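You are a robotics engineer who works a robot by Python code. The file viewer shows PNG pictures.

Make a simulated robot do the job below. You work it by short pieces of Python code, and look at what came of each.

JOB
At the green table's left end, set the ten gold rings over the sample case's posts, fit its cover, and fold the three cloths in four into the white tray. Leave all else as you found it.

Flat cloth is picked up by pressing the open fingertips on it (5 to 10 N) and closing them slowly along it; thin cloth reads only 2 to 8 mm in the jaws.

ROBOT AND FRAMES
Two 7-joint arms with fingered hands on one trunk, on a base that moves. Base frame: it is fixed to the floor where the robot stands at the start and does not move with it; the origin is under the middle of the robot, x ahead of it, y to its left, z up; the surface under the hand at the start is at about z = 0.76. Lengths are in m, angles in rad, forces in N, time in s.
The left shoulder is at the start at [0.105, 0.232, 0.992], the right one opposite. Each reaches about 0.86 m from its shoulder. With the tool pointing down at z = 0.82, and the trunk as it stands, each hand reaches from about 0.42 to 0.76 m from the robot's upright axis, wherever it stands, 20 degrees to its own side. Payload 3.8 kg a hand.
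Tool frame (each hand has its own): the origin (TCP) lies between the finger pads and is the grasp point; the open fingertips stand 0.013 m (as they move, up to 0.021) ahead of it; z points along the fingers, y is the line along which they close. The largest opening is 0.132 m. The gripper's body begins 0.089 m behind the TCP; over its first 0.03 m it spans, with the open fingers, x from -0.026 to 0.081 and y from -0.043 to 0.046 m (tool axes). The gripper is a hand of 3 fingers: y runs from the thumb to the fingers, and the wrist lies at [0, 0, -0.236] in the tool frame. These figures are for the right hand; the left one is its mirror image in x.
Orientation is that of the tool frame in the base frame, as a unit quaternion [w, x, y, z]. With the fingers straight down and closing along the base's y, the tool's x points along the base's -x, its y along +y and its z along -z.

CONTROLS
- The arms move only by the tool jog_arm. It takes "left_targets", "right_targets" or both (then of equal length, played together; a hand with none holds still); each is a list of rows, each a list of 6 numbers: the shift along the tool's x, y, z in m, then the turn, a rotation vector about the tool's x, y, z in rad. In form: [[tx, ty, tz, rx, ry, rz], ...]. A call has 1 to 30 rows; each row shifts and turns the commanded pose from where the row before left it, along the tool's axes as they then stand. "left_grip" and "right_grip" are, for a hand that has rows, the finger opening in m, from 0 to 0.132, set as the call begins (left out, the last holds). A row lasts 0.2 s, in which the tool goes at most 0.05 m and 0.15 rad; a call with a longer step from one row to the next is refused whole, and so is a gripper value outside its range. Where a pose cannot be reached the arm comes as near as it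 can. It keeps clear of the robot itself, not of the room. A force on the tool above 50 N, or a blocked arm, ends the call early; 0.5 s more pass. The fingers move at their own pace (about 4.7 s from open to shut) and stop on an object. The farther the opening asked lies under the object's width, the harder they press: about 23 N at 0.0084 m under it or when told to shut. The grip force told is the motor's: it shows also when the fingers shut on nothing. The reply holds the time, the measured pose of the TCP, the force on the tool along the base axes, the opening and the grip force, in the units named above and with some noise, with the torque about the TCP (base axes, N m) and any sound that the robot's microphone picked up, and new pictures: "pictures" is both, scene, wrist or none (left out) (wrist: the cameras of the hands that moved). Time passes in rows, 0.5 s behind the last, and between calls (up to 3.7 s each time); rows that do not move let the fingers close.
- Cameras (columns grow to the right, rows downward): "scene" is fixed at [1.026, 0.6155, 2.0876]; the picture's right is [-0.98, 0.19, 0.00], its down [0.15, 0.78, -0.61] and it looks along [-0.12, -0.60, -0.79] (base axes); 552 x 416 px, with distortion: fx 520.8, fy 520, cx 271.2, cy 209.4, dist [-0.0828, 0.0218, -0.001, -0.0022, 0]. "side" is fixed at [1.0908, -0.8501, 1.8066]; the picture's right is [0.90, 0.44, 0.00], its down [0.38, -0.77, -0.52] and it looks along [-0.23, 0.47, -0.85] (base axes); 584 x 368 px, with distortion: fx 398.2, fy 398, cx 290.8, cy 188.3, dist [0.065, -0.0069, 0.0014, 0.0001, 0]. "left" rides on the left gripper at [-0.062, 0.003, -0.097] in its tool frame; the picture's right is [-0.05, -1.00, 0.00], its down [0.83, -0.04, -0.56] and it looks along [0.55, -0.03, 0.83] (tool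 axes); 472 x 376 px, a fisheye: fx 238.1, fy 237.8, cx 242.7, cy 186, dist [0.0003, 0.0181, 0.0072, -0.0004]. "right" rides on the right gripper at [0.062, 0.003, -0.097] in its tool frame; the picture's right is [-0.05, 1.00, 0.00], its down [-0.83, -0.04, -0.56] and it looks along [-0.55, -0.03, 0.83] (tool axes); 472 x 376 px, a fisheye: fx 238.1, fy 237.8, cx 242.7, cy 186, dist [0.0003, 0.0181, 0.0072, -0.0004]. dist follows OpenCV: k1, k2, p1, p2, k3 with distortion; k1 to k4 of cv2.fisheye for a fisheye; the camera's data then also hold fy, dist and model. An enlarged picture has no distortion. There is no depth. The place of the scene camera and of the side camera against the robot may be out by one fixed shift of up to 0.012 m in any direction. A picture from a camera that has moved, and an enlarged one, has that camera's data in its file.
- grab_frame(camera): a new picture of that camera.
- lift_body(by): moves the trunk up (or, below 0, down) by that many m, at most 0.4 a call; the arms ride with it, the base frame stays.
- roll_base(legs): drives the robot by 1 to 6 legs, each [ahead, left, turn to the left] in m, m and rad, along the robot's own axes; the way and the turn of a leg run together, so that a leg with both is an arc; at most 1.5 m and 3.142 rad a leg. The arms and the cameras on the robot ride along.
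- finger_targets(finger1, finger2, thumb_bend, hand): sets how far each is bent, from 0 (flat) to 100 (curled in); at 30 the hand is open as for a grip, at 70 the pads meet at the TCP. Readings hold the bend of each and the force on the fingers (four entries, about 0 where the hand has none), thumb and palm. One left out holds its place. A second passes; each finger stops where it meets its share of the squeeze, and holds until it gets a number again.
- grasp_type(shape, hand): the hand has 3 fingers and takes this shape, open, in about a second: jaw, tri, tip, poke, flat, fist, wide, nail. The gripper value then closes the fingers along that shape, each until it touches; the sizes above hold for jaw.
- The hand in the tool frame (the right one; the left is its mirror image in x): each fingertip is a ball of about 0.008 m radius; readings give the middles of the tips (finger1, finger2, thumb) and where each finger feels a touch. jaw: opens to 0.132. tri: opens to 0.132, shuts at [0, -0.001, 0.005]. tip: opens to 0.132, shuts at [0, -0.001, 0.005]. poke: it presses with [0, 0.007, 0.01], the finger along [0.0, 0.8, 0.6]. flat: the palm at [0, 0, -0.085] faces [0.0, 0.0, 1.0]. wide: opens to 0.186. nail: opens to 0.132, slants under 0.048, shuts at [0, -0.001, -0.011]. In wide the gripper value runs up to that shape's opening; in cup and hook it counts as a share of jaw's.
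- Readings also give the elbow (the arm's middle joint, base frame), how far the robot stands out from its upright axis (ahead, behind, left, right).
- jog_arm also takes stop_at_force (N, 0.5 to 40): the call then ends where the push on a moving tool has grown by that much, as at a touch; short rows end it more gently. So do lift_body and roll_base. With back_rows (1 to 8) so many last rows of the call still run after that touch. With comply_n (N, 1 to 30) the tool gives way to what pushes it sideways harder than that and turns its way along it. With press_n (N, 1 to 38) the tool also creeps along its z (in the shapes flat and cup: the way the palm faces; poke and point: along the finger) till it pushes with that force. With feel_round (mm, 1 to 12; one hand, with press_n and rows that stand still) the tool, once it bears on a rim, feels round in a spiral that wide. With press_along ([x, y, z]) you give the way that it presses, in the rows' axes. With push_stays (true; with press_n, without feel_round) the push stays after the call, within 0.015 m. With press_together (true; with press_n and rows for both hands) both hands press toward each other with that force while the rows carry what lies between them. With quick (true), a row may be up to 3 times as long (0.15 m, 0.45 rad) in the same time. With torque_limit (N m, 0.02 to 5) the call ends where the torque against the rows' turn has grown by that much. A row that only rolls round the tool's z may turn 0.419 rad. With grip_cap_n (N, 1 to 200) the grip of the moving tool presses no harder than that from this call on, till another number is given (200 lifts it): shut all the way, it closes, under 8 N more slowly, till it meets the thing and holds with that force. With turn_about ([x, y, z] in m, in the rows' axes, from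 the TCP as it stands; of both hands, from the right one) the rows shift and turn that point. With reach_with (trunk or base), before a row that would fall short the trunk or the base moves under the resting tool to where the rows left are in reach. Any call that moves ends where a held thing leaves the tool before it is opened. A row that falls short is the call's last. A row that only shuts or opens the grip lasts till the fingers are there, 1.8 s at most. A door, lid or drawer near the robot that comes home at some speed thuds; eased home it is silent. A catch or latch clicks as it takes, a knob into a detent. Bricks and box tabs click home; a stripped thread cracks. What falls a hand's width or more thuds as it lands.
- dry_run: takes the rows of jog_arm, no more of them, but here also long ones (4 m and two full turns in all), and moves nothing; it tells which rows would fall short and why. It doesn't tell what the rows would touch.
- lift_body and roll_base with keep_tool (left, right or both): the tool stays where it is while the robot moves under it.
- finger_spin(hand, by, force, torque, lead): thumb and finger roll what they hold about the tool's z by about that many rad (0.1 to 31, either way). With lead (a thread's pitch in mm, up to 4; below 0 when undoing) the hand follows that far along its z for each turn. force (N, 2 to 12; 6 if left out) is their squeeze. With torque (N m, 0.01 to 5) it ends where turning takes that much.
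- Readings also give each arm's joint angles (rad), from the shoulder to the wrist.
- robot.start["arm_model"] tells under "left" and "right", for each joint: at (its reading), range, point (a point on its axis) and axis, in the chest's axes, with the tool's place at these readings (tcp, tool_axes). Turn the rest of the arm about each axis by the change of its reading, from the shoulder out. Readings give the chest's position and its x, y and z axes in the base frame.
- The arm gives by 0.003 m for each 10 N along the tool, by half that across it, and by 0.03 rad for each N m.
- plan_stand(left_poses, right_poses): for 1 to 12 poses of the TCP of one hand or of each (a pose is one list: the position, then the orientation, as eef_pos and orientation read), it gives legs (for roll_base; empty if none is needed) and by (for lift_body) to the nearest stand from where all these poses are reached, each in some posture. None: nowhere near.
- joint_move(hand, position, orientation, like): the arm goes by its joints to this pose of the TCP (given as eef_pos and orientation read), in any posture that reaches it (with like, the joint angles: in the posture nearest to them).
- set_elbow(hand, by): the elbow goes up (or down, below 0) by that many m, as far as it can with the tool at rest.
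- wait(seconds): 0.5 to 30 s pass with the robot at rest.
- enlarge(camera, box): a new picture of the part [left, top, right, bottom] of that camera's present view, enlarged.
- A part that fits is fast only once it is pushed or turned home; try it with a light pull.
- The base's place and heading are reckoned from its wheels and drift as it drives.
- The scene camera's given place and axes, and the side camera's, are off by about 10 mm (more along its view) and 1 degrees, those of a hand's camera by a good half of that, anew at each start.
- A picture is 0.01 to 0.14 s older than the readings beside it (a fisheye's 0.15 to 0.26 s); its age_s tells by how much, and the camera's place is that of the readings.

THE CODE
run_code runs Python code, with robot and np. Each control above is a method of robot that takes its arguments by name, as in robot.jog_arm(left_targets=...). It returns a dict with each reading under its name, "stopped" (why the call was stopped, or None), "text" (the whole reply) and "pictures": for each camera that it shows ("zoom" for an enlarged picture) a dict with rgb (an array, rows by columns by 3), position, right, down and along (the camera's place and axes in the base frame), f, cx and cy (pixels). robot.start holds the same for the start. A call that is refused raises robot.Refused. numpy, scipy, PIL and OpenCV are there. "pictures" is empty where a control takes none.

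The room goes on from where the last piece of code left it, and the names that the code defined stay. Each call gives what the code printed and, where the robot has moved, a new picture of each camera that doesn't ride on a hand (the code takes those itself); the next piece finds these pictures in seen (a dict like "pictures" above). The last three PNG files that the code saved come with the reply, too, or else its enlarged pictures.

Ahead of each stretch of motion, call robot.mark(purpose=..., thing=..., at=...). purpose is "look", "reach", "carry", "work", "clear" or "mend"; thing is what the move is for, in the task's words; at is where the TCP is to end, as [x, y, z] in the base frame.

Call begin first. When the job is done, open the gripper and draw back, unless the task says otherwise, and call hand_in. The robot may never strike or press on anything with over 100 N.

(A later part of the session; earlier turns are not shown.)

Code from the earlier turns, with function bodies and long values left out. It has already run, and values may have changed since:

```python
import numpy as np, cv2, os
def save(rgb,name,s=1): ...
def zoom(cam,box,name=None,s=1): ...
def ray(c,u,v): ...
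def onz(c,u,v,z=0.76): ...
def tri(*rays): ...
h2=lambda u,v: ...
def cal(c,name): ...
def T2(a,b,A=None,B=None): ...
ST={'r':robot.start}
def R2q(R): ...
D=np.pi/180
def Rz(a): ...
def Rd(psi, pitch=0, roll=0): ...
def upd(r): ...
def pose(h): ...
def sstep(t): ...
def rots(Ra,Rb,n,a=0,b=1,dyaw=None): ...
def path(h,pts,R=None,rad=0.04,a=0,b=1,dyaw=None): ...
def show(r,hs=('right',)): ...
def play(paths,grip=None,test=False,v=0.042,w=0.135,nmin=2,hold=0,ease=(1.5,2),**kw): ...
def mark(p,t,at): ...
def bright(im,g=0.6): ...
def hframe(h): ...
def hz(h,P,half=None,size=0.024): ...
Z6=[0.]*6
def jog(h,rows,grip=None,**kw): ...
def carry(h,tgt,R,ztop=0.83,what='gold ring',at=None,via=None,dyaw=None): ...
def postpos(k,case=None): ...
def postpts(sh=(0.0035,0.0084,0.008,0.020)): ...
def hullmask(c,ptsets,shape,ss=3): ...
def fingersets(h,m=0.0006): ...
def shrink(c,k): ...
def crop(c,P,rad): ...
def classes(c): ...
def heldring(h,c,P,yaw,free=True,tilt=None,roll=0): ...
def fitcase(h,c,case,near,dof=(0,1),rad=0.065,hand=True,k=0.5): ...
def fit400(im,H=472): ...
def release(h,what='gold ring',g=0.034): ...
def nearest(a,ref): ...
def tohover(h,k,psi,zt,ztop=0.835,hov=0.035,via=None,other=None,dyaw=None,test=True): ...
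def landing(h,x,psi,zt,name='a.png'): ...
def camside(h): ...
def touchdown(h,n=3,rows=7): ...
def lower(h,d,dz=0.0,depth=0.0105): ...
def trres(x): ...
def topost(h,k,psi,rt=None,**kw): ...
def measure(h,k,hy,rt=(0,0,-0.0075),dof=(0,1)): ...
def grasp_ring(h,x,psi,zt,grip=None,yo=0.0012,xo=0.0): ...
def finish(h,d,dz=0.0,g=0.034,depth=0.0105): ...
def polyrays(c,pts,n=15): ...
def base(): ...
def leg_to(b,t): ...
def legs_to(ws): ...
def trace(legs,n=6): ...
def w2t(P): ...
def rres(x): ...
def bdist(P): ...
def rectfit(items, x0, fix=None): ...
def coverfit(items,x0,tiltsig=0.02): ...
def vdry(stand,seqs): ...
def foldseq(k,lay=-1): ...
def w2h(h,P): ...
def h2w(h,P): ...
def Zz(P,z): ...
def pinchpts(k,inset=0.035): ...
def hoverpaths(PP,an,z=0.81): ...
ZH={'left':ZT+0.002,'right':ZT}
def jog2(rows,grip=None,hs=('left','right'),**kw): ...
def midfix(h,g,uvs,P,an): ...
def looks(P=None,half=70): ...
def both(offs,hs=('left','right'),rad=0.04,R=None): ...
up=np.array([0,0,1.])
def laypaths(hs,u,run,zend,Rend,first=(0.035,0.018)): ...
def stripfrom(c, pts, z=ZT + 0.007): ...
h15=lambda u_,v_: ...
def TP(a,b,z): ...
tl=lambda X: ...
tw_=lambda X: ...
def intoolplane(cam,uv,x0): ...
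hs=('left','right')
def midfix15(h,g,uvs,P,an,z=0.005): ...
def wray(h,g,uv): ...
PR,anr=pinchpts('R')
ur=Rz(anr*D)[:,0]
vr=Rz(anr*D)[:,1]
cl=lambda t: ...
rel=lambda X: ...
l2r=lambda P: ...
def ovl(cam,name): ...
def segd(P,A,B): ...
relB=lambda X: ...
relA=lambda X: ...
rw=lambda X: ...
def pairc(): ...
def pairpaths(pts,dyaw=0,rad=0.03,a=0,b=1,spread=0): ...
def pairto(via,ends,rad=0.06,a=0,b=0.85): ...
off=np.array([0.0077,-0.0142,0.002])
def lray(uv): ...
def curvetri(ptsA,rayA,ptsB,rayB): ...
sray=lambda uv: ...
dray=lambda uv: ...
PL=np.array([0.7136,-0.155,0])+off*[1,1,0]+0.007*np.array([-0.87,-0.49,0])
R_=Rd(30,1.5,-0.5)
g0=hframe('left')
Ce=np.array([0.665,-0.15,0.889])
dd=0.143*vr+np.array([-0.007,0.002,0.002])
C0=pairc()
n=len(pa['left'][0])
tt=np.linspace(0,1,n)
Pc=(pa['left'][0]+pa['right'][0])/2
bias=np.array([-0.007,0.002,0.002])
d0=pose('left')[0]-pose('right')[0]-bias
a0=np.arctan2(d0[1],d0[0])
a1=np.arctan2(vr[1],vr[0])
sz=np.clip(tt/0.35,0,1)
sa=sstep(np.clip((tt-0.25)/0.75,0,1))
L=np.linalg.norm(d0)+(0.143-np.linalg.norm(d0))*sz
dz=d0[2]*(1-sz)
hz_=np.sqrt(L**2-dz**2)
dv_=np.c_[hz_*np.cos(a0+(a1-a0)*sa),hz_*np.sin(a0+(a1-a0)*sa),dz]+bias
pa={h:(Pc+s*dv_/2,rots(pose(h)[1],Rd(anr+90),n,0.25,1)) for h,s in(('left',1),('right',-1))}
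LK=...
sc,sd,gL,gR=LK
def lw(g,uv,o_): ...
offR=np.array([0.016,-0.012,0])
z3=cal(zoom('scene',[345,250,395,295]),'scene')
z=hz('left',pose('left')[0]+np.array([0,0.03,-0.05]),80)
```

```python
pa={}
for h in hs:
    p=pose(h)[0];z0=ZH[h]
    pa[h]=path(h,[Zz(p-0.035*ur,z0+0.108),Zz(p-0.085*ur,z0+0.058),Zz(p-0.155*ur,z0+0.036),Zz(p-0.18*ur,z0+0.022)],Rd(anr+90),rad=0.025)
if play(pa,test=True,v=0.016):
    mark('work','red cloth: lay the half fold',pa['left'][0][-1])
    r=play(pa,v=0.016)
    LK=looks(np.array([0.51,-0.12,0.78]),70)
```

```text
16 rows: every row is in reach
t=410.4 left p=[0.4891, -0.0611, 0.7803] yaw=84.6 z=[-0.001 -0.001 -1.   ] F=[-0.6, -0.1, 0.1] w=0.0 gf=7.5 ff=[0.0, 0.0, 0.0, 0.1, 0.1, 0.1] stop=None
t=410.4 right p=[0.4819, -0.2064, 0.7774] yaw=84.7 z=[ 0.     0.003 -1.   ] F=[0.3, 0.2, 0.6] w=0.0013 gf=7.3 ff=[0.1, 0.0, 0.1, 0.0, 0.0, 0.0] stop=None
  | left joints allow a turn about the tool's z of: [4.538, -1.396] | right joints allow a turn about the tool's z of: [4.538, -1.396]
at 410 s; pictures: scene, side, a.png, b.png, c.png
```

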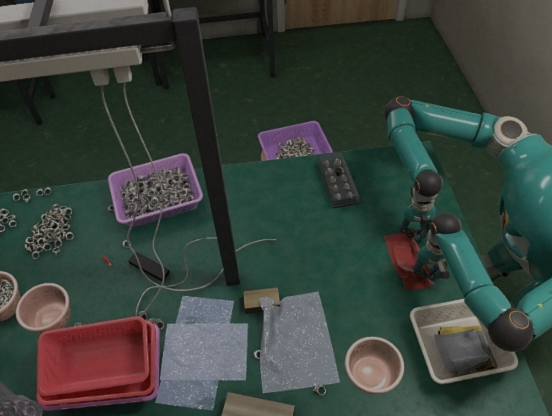

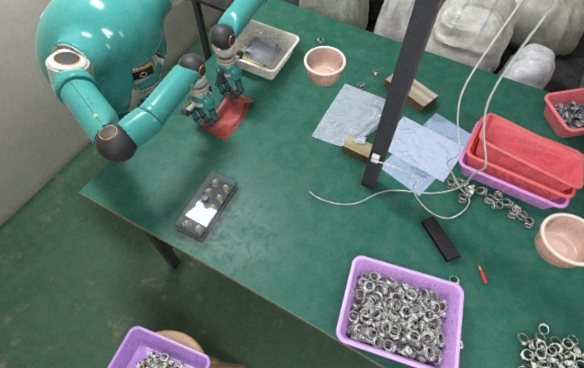

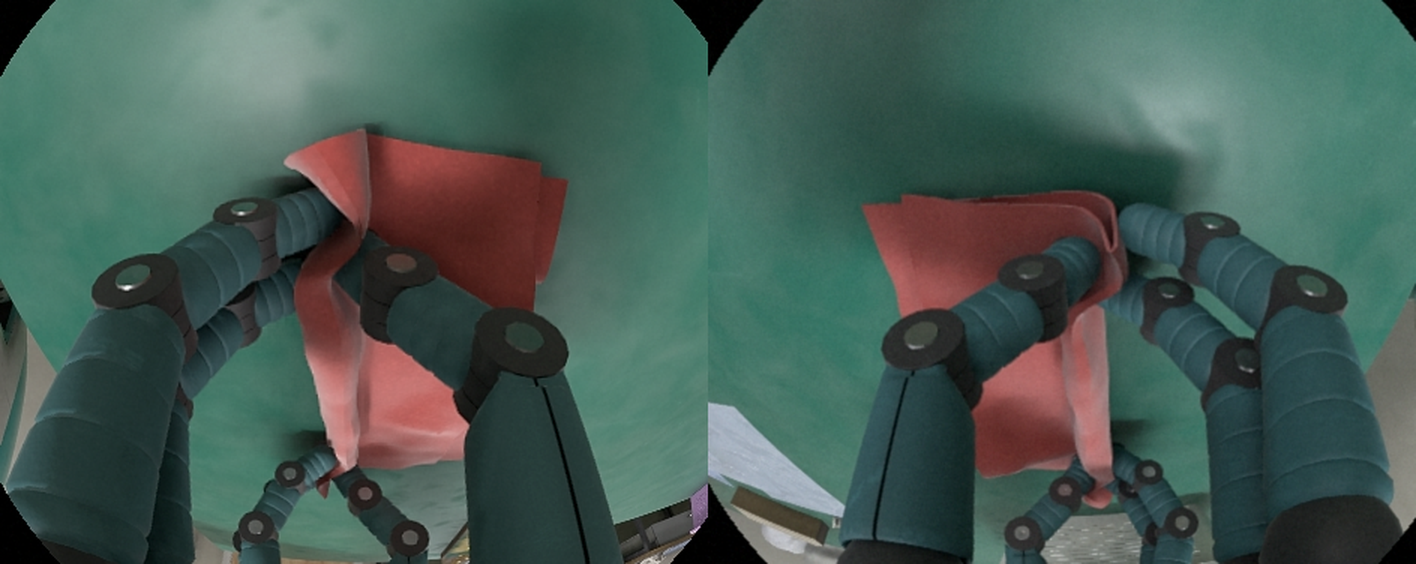

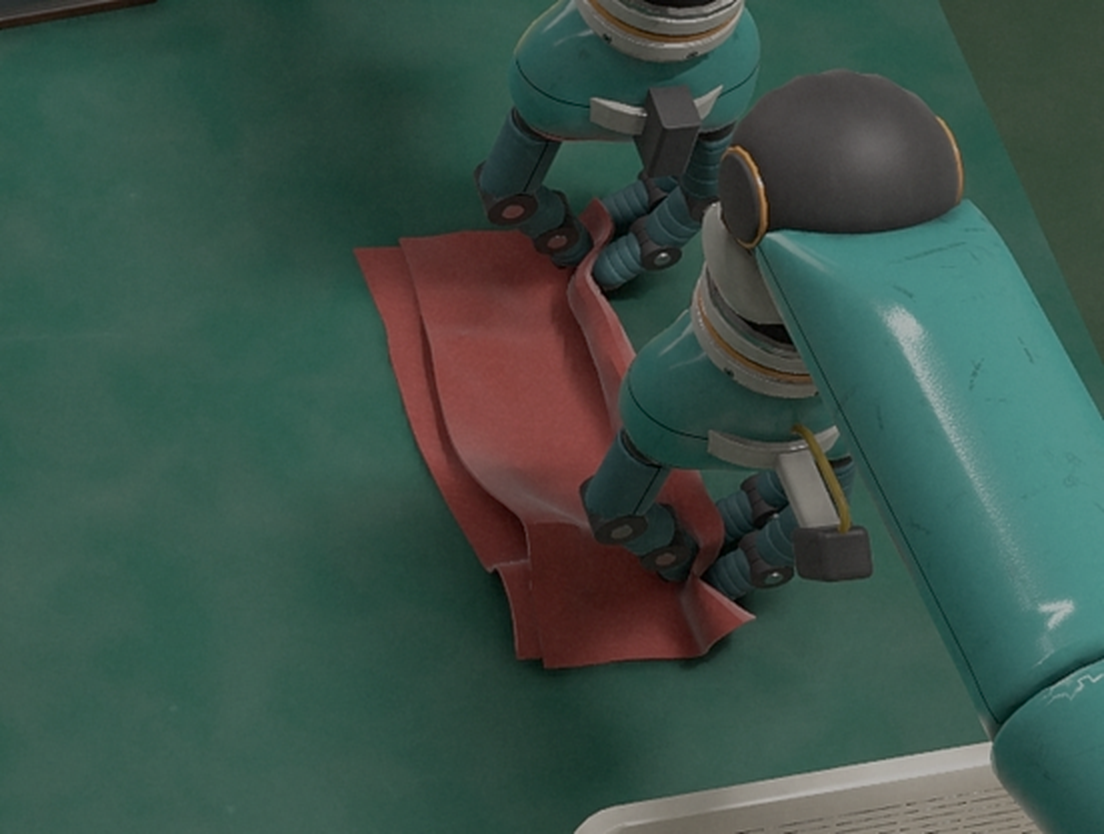

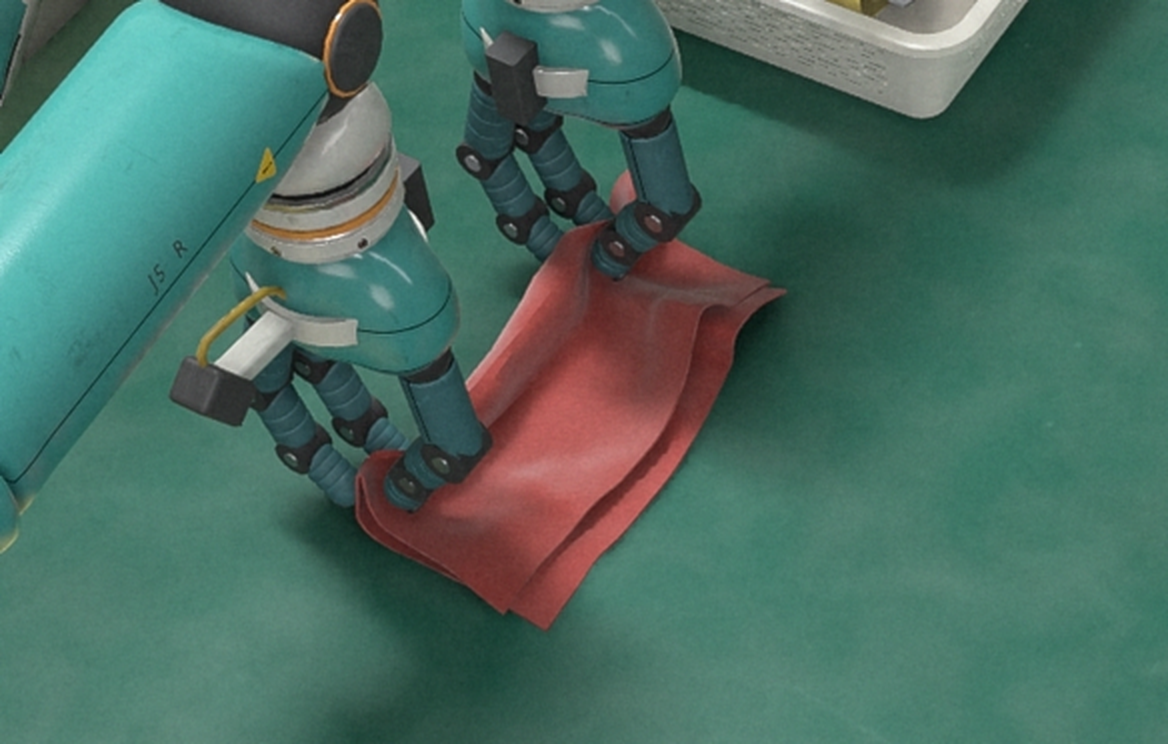

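```python
r=play({'left':path('left',[pose('left')[0]+0.002*vr-0.003*ur],Rd(anr+90+15)),'right':path('right',[pose('right')[0]-0.003*ur])},w=0.1)
mark('clear','red cloth',pose('left')[0]+0.055*up)
r=play({h:path(h,[pose(h)[0]-0.007*ur+0.004*up]) for h in hs},grip={h:0.045 for h in hs},v=0.0012,nmin=6,grip_cap_n=200)
r=play({h:path(h,[pose(h)[0]-0.004*ur+0.02*up,pose(h)[0]-0.002*ur+0.05*up],rad=0.02) for h in hs},v=0.025)
LK=looks(np.array([0.50,-0.12,0.78]),70)
```

```text
t=411.8 left p=[0.4867, -0.0585, 0.7798] yaw=99.6 z=[-0.     0.003 -1.   ] F=[-0.6, 0.1, 0.1] w=0.0 gf=7.4 ff=[0.0, 0.1, 0.0, 0.0, 0.1, 0.0] stop=None
t=411.8 right p=[0.4799, -0.2057, 0.7776] yaw=84.7 z=[ 0.001  0.001 -1.   ] F=[0.4, 0.3, 0.4] w=0.0013 gf=7.5 ff=[0.1, 0.1, 0.0, 0.1, 0.0, 0.0] stop=None
  | left joints allow a turn about the tool's z of: [4.712, -1.222] | right joints allow a turn about the tool's z of: [4.538, -1.396]
t=414.4 left p=[0.4801, -0.0581, 0.7833] yaw=99.5 z=[-0.002  0.001 -1.   ] F=[-0.5, 0.4, 0.0] w=0.0448 gf=0.0 ff=[0.0, 0.0, 0.0, 0.0, 0.0, 0.0] stop=None
t=414.4 right p=[0.4726, -0.2056, 0.7813] yaw=84.7 z=[ 0.001  0.001 -1.   ] F=[0.1, 0.0, 0.1] w=0.0447 gf=0.0 ff=[0.1, 0.0, 0.1, 0.0, 0.0, 0.1] stop=None
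  | left joints allow a turn about the tool's z of: [4.712, -1.222] | right joints allow a turn about the tool's z of: [4.538, -1.396]
t=415.6 left p=[0.4777, -0.0578, 0.8336] yaw=99.5 z=[-0.     0.003 -1.   ] F=[-0.3, 0.5, 0.1] w=0.0448 gf=0.1 ff=[0.0, 0.0, 0.0, 0.0, 0.1, 0.0] stop=None
t=415.6 right p=[0.4706, -0.2054, 0.8314] yaw=84.6 z=[-0.    -0.006 -1.   ] F=[-0.1, 0.3, 0.0] w=0.0447 gf=0.0 ff=[0.1, 0.0, 0.0, 0.0, 0.0, 0.0] stop=None
  | left joints allow a turn about the tool's z of: [4.712, -1.222] | right joints allow a turn about the tool's z of: [4.538, -1.571]
at 416 s; pictures: scene, side, a.png, b.png, c.png
```

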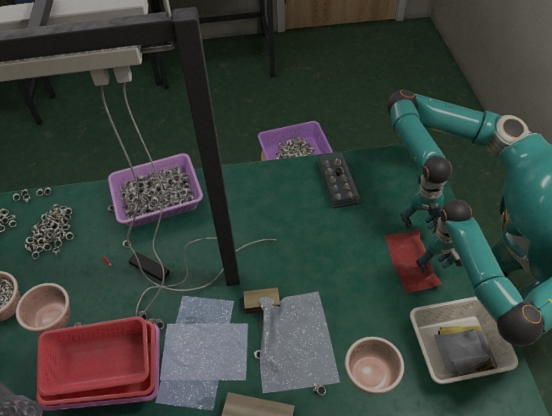

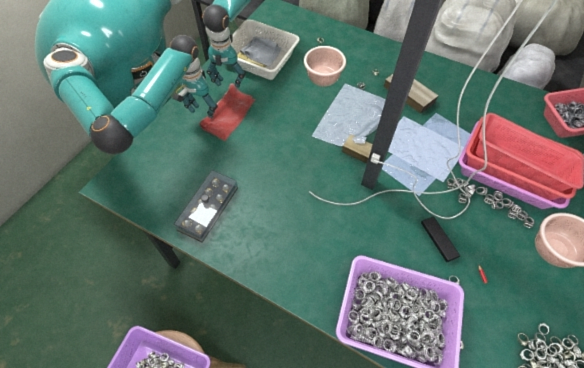

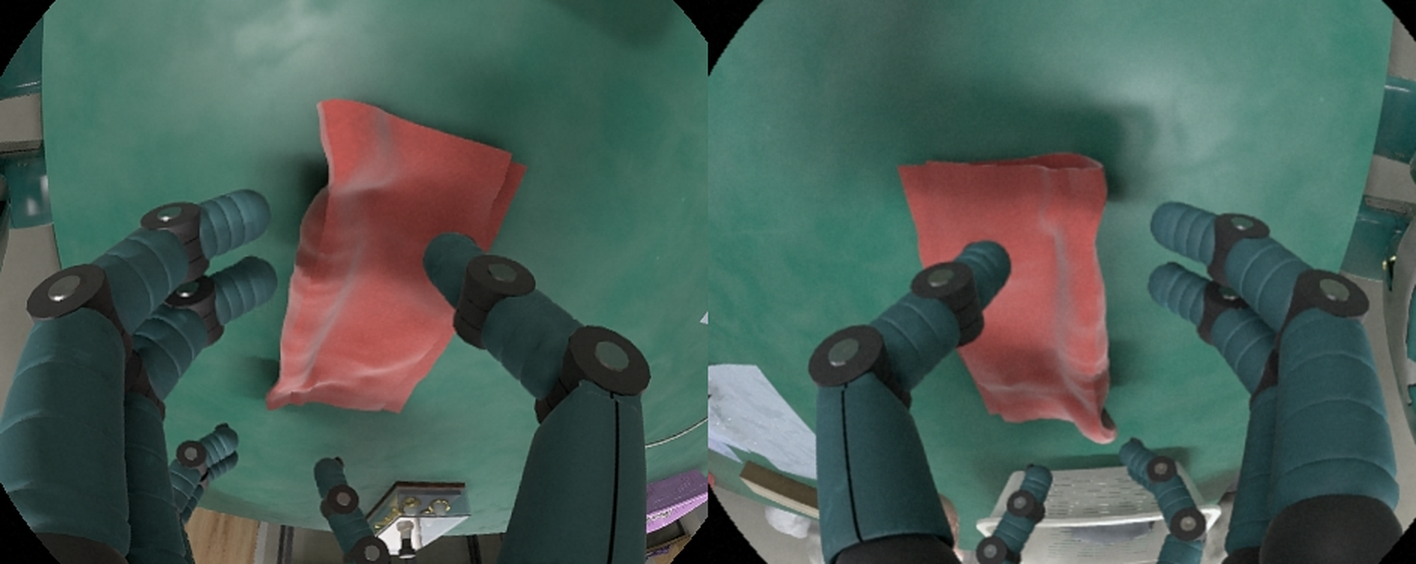

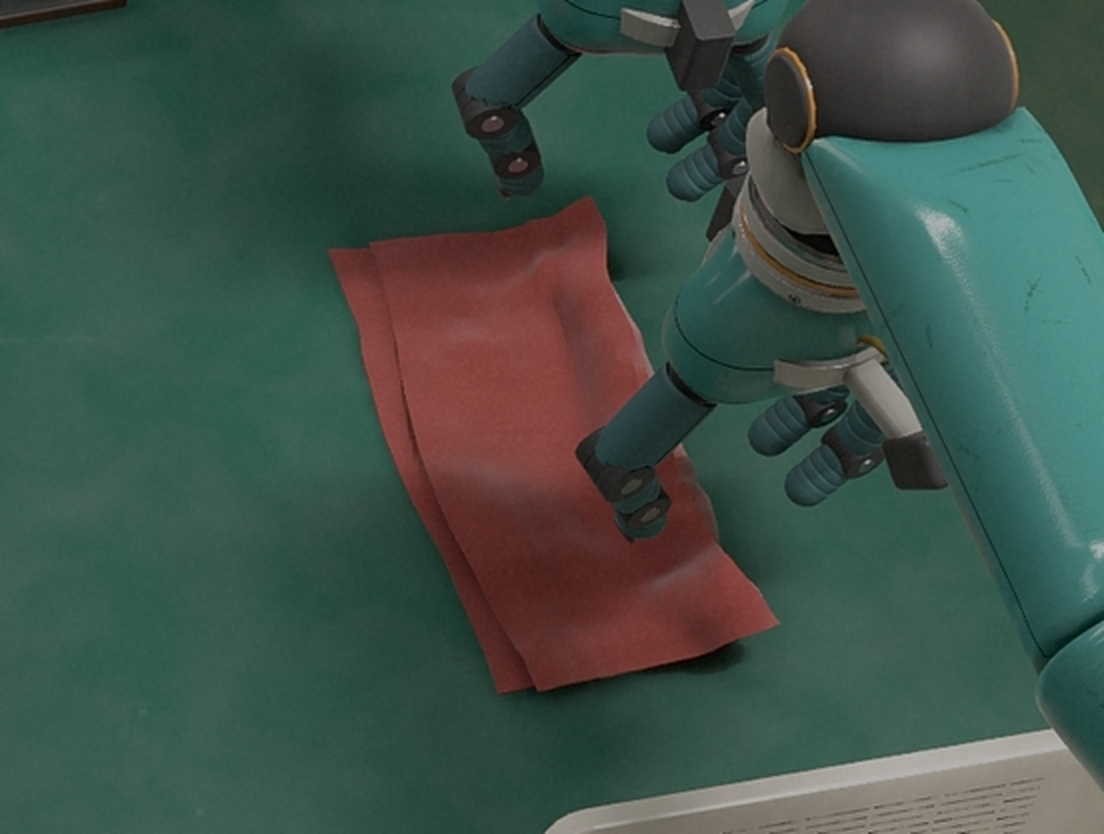

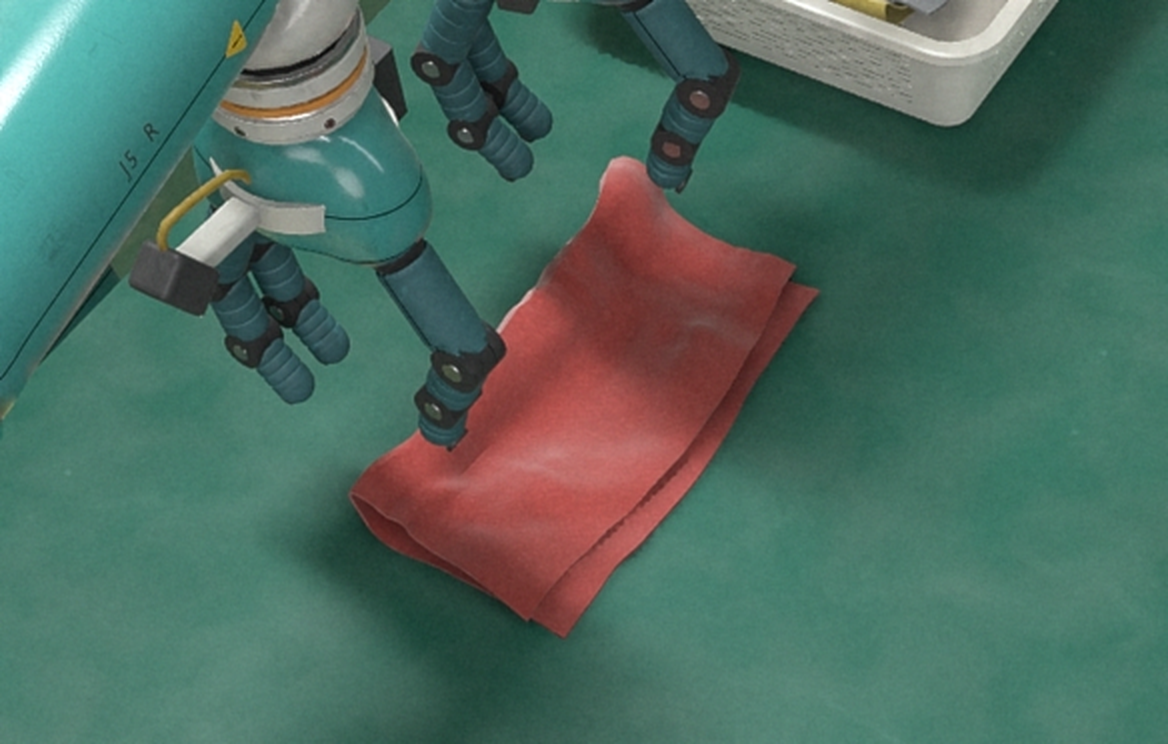

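```python
sc,sd,gL,gR=LK
pts={}
for nm,A,B in [('bot-',(329,249),(565,637)),('top-',(369,242),(529,621)),('bot+',(499,693),(819,290)),('top+',(538,692),(795,266)),('cr-',(590,196),(349,495)),('cr+',(779,623),(618,157))]:
    X,e=T2(A,B,sc,sd);pts[nm]=X;print(nm,np.round(X,4),np.round(e,4))
sray=lambda uv:ray(sc,*h2(*uv));dray=lambda uv:ray(sd,*h2(*uv))
botD=[(565,637),(605,583),(640,545),(700,475),(735,420),(770,360),(819,290)];topD=[(529,621),(560,577),(610,530),(670,468),(715,410),(755,345),(795,266)];crD=[(349,495),(375,460),(418,430),(497,328),(540,280),(575,235),(600,190)]
print('bot',np.round(curvetri([(372,400),(385,440),(402,480),(420,520),(445,565)],sray,botD,dray),4))
print('top',np.round(curvetri([(403,390),(411,430),(424,470),(440,510),(462,555)],sray,topD,dray),4))
print('cr',np.round(curvetri([(620,295),(645,345),(690,460),(712,500)],sray,crD,dray),4))
for nm,uv,z in [('bot+',(527,167),0.006),('top+',(512,153),0.012),('bot-',(401,413),0.003)]:
    print('L',nm,np.round(onz(gL,*h15(*uv),pts[nm][2]+0.002)-pts[nm],4))
for nm,uv,z in [('bot-',(899,166),0.006),('top-',(925,162),0.012)]:
    print('R',nm,np.round(onz(gR,*h15(uv[0]-708,uv[1]),pts[nm][2])-pts[nm],4))
```

```text
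bot- [ 0.5471 -0.2272  0.7573] [0.0005 0.0005]
top- [ 0.5305 -0.2267  0.7577] [0.0004 0.0004]
bot+ [ 0.551  -0.0226  0.7577] [0. 0.]
top+ [ 0.5379 -0.0181  0.7616] [0.0004 0.0004]
cr- [ 0.4453 -0.2158  0.7783] [0.0002 0.0002]
cr+ [ 0.4522 -0.0146  0.7853] [0.0008 0.0008]
bot [[ 0.5548 -0.1536  0.7602  0.    ]
 [ 0.5554 -0.136   0.7586  0.    ]
 [ 0.5555 -0.1169  0.7595  0.    ]
 [ 0.5563 -0.0962  0.7637  0.    ]
 [ 0.5498 -0.0815  0.7522  0.0001]]
top [[ 0.5421 -0.1545  0.7618  0.    ]
 [ 0.5464 -0.1346  0.7649  0.    ]
 [ 0.5486 -0.115   0.7674  0.    ]
 [ 0.5503 -0.0945  0.7717  0.    ]
 [ 0.5591 -0.0596  0.7995  0.    ]]
cr [[ 0.4485 -0.1719  0.7724  0.    ]
 [ 0.4452 -0.151   0.7666  0.    ]
 [ 0.4513 -0.0938  0.774   0.    ]
 [ 0.4457 -0.0804  0.7643  0.    ]]
L bot+ [ 0.008  -0.0058  0.002 ]
L top+ [ 0.0088 -0.0055  0.002 ]
L bot- [ 0.0039 -0.0014  0.002 ]
R bot- [ 0.0119 -0.0091  0.    ]
R top- [ 0.0133 -0.0082  0.    ]
at 416 s; pictures: none, as the robot has not moved
```

```python
an2=-2.4;u2=Rz(an2*D)[:,0];v2=Rz(an2*D)[:,1];R2=Rz(an2*D)
PB=np.array([0.558,-0.131,0]);PA=np.array([0.476,-0.126,0])
RB=Rd(an2-5);RA=Rd(an2-6,12,2)
pa=pairto([Zz((PA+PB)/2,0.838)],{'left':(Zz(PB,0.808),RB),'right':(Zz(PA-0.004*u2,0.808),RA)},rad=0.02,a=0,b=0.9)
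if play(pa,test=True,w=0.145):
    mark('reach','red cloth: crease and lower rim',Zz(PB,0.773))
    r=play(pa,w=0.145)
    LK=looks(np.array([0.50,-0.12,0.79]),70)
    print(r['left_elbow'],r['right_elbow'])
```

```text
15 rows: every row is in reach
t=419.0 left p=[0.5583, -0.1315, 0.808] yaw=-7.3 z=[ 0.     0.002 -1.   ] F=[-0.5, 0.7, 0.1] w=0.0449 gf=0.1 ff=[0.1, 0.1, 0.0, 0.1, 0.1, 0.1] stop=None
t=419.0 right p=[0.4715, -0.1258, 0.8079] yaw=-8.2 z=[ 0.208  0.004 -0.978] F=[0.5, -0.7, 0.3] w=0.0447 gf=0.1 ff=[0.1, 0.0, 0.0, 0.1, 0.0, 0.1] stop=None
  | left joints allow a turn about the tool's z of: [2.618, -3.316] | right joints allow a turn about the tool's z of: [2.618, -3.316]
[0.492, 0.159, 1.022] [0.4709, -0.422, 1.0481]
at 419 s; pictures: scene, side, a.png, b.png, c.png
```

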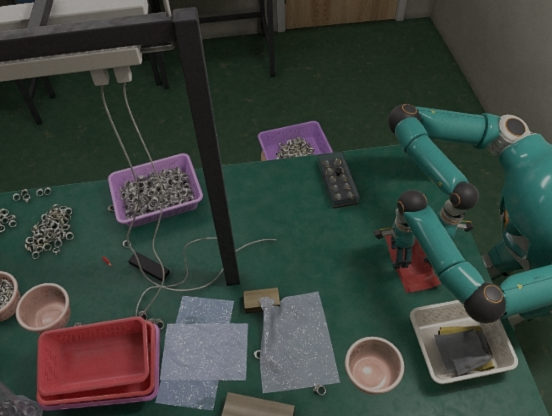

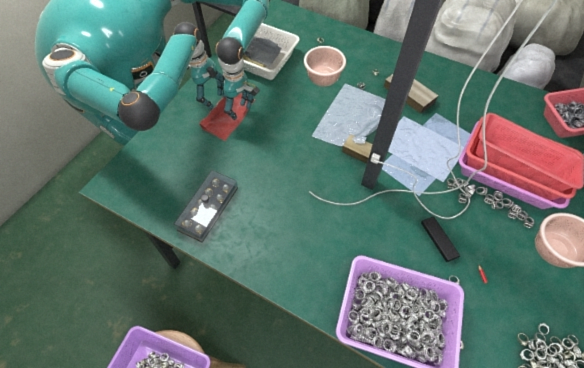

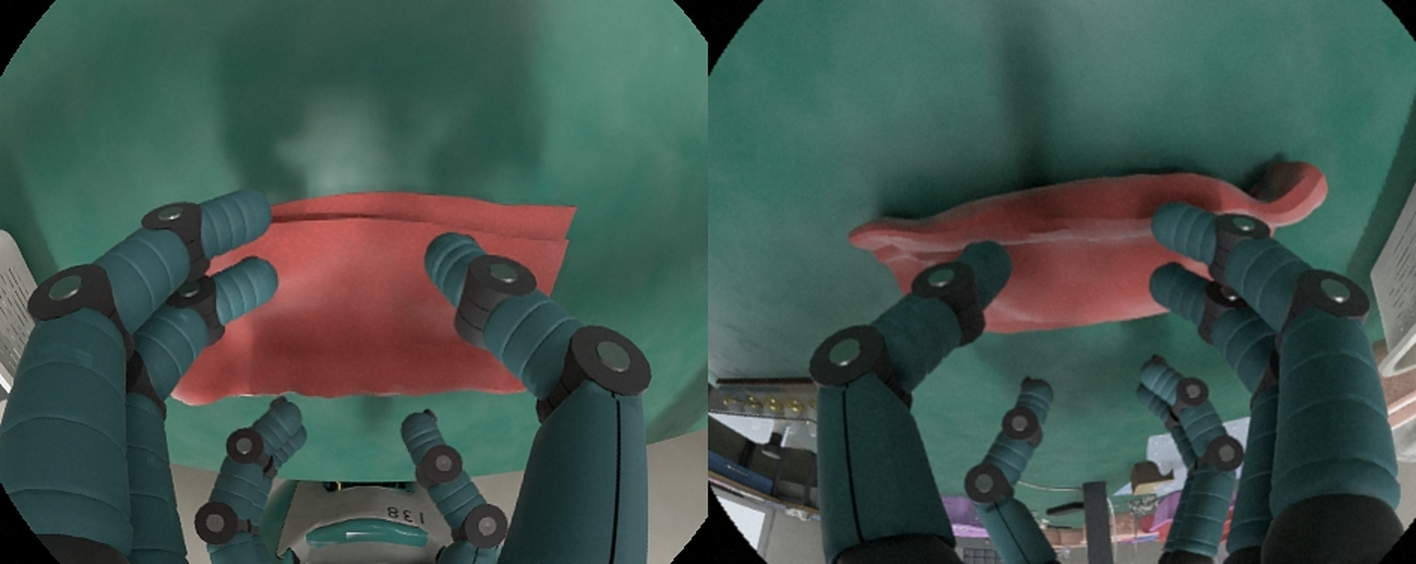

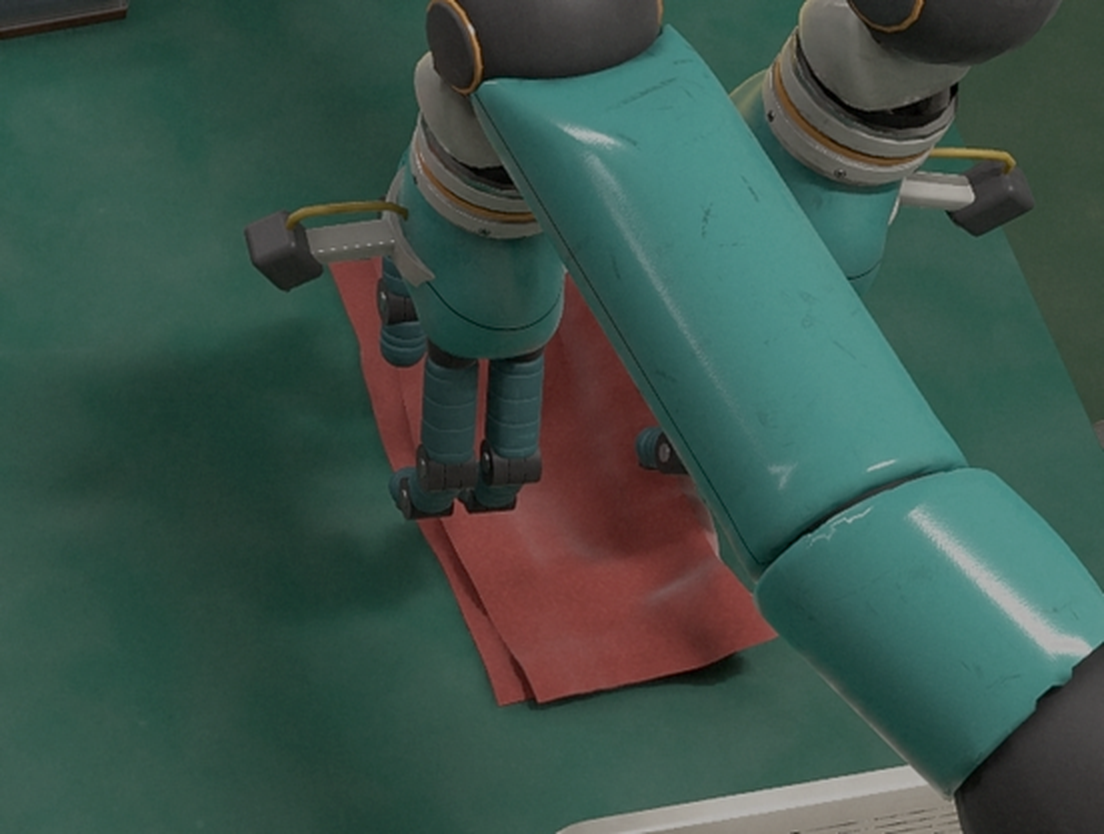

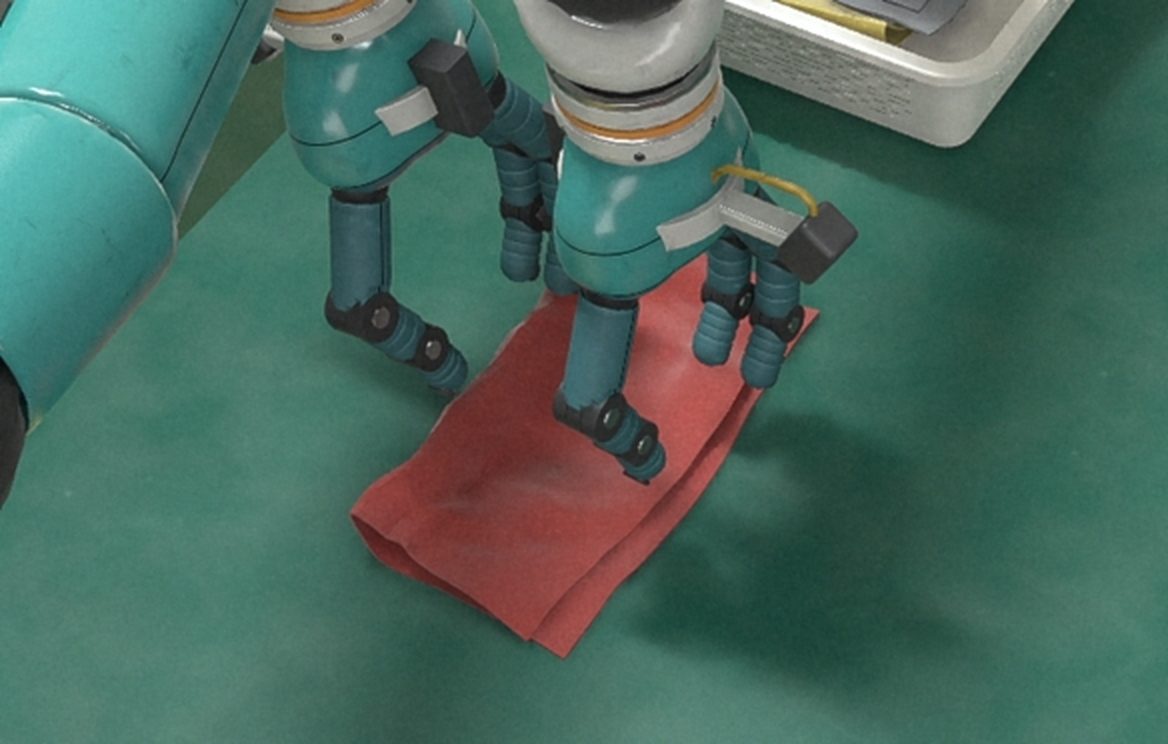

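```python
print(pose('left'), pose('right'))
print(ST['r'].keys())
```

```text
(array([ 0.5583, -0.1315,  0.808 ]), array([[-0.9918,  0.1277,  0.0001],
       [ 0.1277,  0.9918,  0.002 ],
       [ 0.0001,  0.002 , -1.    ]])) (array([ 0.4715, -0.1258,  0.8079]), array([[-0.9688,  0.1351,  0.2076],
       [ 0.1388,  0.9903,  0.0035],
       [-0.2052,  0.0322, -0.9782]]))
dict_keys(['stopped', 'text', 't', 'left_eef_pos', 'left_orientation', 'left_ft_force', 'left_ft_torque', 'left_grip_width', 'left_grip_force', 'left_shape', 'left_bend', 'left_finger forces', 'left_fingertips', 'left_joint angles', 'left_elbow', 'right_eef_pos', 'right_orientation', 'right_ft_force', 'right_ft_torque', 'right_grip_width', 'right_grip_force', 'right_shape', 'right_bend', 'right_finger forces', 'right_fingertips', 'right_joint angles', 'right_elbow', "left joints allow a turn about the tool's z of", "right joints allow a turn about the tool's z of", 'trunk travel left (down, up)', 'robot x, y, heading', 'stands out', 'chest position', 'chest axes', 'pictures'])
at 419 s; pictures: none, as the robot has not moved
```

```python
LK=looks(np.array([0.50,-0.123,0.765]),55)
sc,sd,gL,gR=LK
for h in('left','right'):
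    print(h, np.round(ST['r'][h+'_fingertips'],4).tolist(), ST['r'][h+'_grip_width'])
print('L bottom',[np.round(onz(gL,*h15(*p),ZH['left']+0.002),4).tolist() for p in[(275,204),(370,192),(440,196),(576,207)]])
print('L top',[np.round(onz(gL,*h15(*p),ZH['left']+0.005),4).tolist() for p in[(285,220),(370,217),(470,228)]])
for z in(0.005,0.012,0.02):
    print('R crease',z,[np.round(onz(gR,*h15(p[0]-708,p[1]),ZH['right']+z),4).tolist() for p in[(849,238),(985,197),(1085,181),(1170,174),(1328,185)]])
print(u2,v2,PA,PB)
```

```text
left [[-0.0119, 0.031, 0.0056], [0.0118, 0.0306, 0.0054], [-0.0001, -0.0301, 0.0038]] 0.0449
right [[0.0118, 0.0303, 0.0052], [-0.0117, 0.031, 0.0055], [-0.0001, -0.0325, 0.0037]] 0.0447
L bottom [[0.5606, -0.0979, 0.7596], [0.5621, -0.1375, 0.7596], [0.5587, -0.1661, 0.7596], [0.5525, -0.2318, 0.7596]]
L top [[0.5541, -0.1017, 0.7626], [0.5524, -0.1368, 0.7626], [0.5448, -0.1789, 0.7626]]
R crease 0.005 [[0.4683, -0.2389, 0.7606], [0.4659, -0.1629, 0.7606], [0.468, -0.1207, 0.7606], [0.4711, -0.0852, 0.7606], [0.4869, -0.0002, 0.7606]]
R crease 0.012 [[0.4642, -0.2322, 0.7676], [0.4619, -0.1604, 0.7676], [0.4639, -0.1206, 0.7676], [0.4668, -0.0871, 0.7676], [0.4817, -0.0067, 0.7676]]
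R crease 0.02 [[0.4595, -0.2246, 0.7756], [0.4573, -0.1576, 0.7756], [0.4592, -0.1204, 0.7756], [0.4619, -0.0892, 0.7756], [0.4758, -0.0142, 0.7756]]
[ 0.9991 -0.0419 -0.    ] [0.0419 0.9991 0.    ] [ 0.476 -0.126  0.   ] [ 0.558 -0.131  0.   ]
at 419 s; pictures: a.png, b.png, c.png
```

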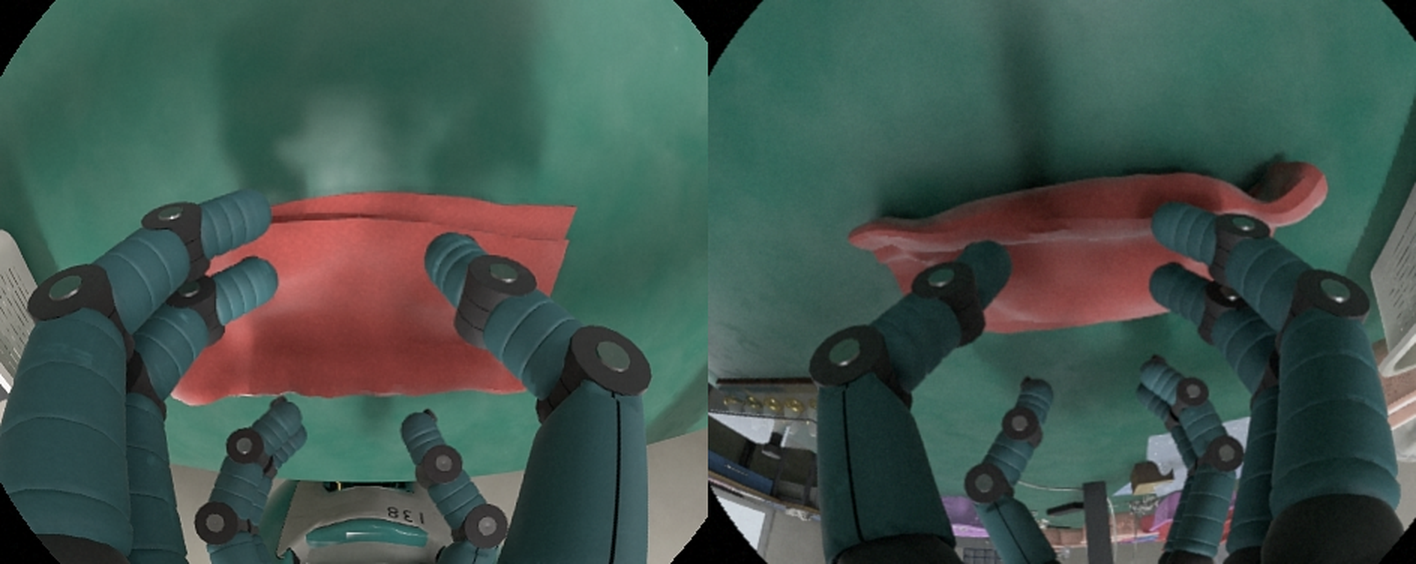

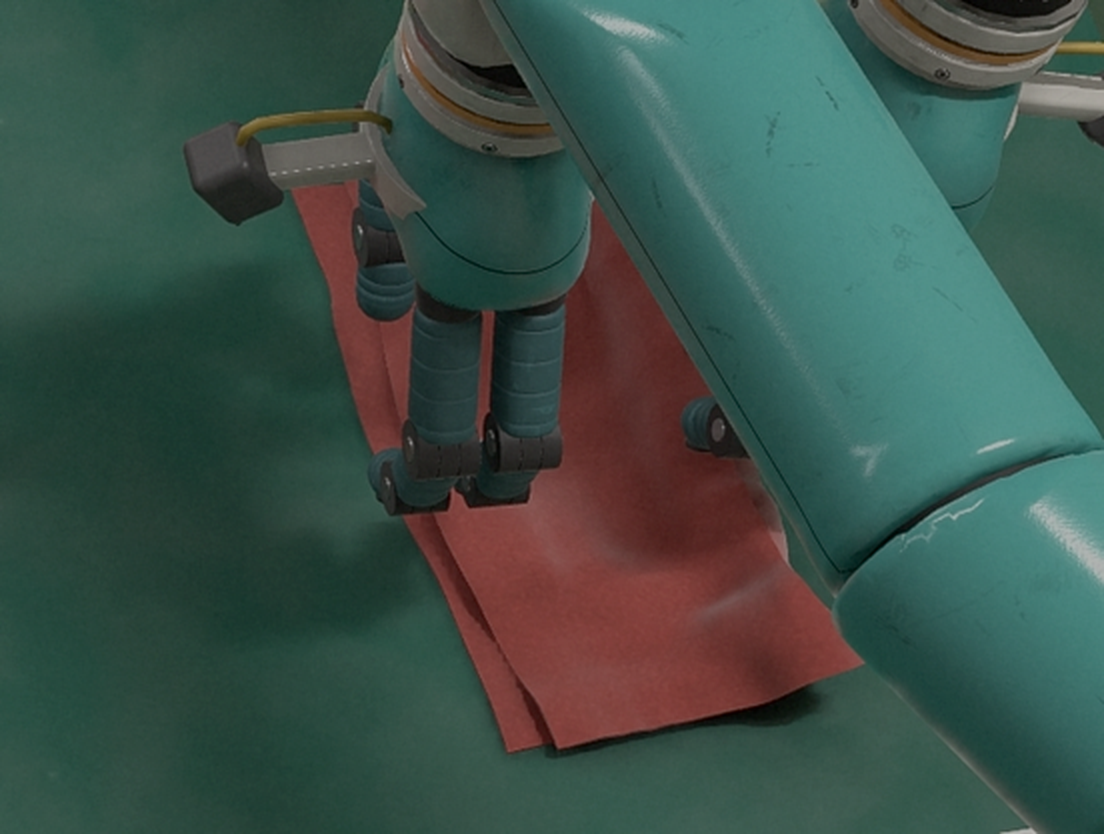

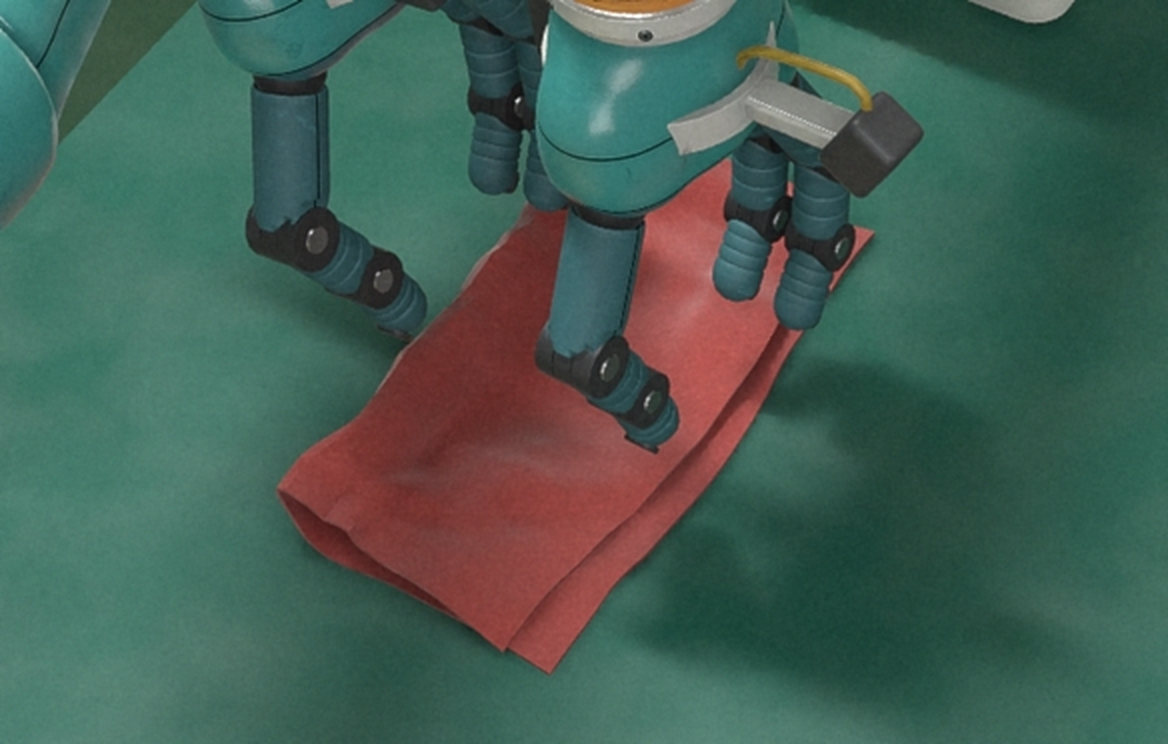

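```python
PA0=np.array([0.4805,-0.1262,ZH['right']+0.023])
mark('reach','red cloth',PA0)
pa=path('right',[Zz(PA0,PA0[2]+0.010),PA0],None,rad=0.01)
if play({'right':pa},test=True,v=0.014):
    r=play({'right':pa},v=0.014)
    mark('work','red cloth',Zz(PA0,ZH['right']+0.015)-0.007*u2)
    Rr=pose('right')[1]
    dn=(Rr.T@np.array([0,0,-1.])).tolist()
    st=(Rr.T@(-u2*0.00175)).tolist()+[0,0,0]
    r=upd(robot.jog_arm(right_targets=[Z6]*7+[st]*4,press_n=5,press_along=dn));show(r,['right'])
    LK=looks(np.array([0.50,-0.123,0.765]),55)
```

```text
4 rows: every row is in reach
t=420.1 right p=[0.4804, -0.126, 0.7786] yaw=-8.0 z=[ 0.208  0.002 -0.978] F=[0.1, -0.4, 0.1] w=0.0447 gf=0.1 ff=[0.1, 0.1, 0.1, 0.0, 0.0, 0.1] stop=None
  | right joints allow a turn about the tool's z of: [2.618, -3.316]
t=422.8 right p=[0.4749, -0.1261, 0.7728] yaw=-8.2 z=[ 0.21   0.005 -0.978] F=[2.9, -0.8, 5.7] w=0.044 gf=0.0 ff=[0.0, 0.1, 0.0, 0.1, 0.1, 0.0] stop=None
  | right joints allow a turn about the tool's z of: [2.618, -3.316]
at 423 s; pictures: scene, side, a.png, b.png, c.png
```

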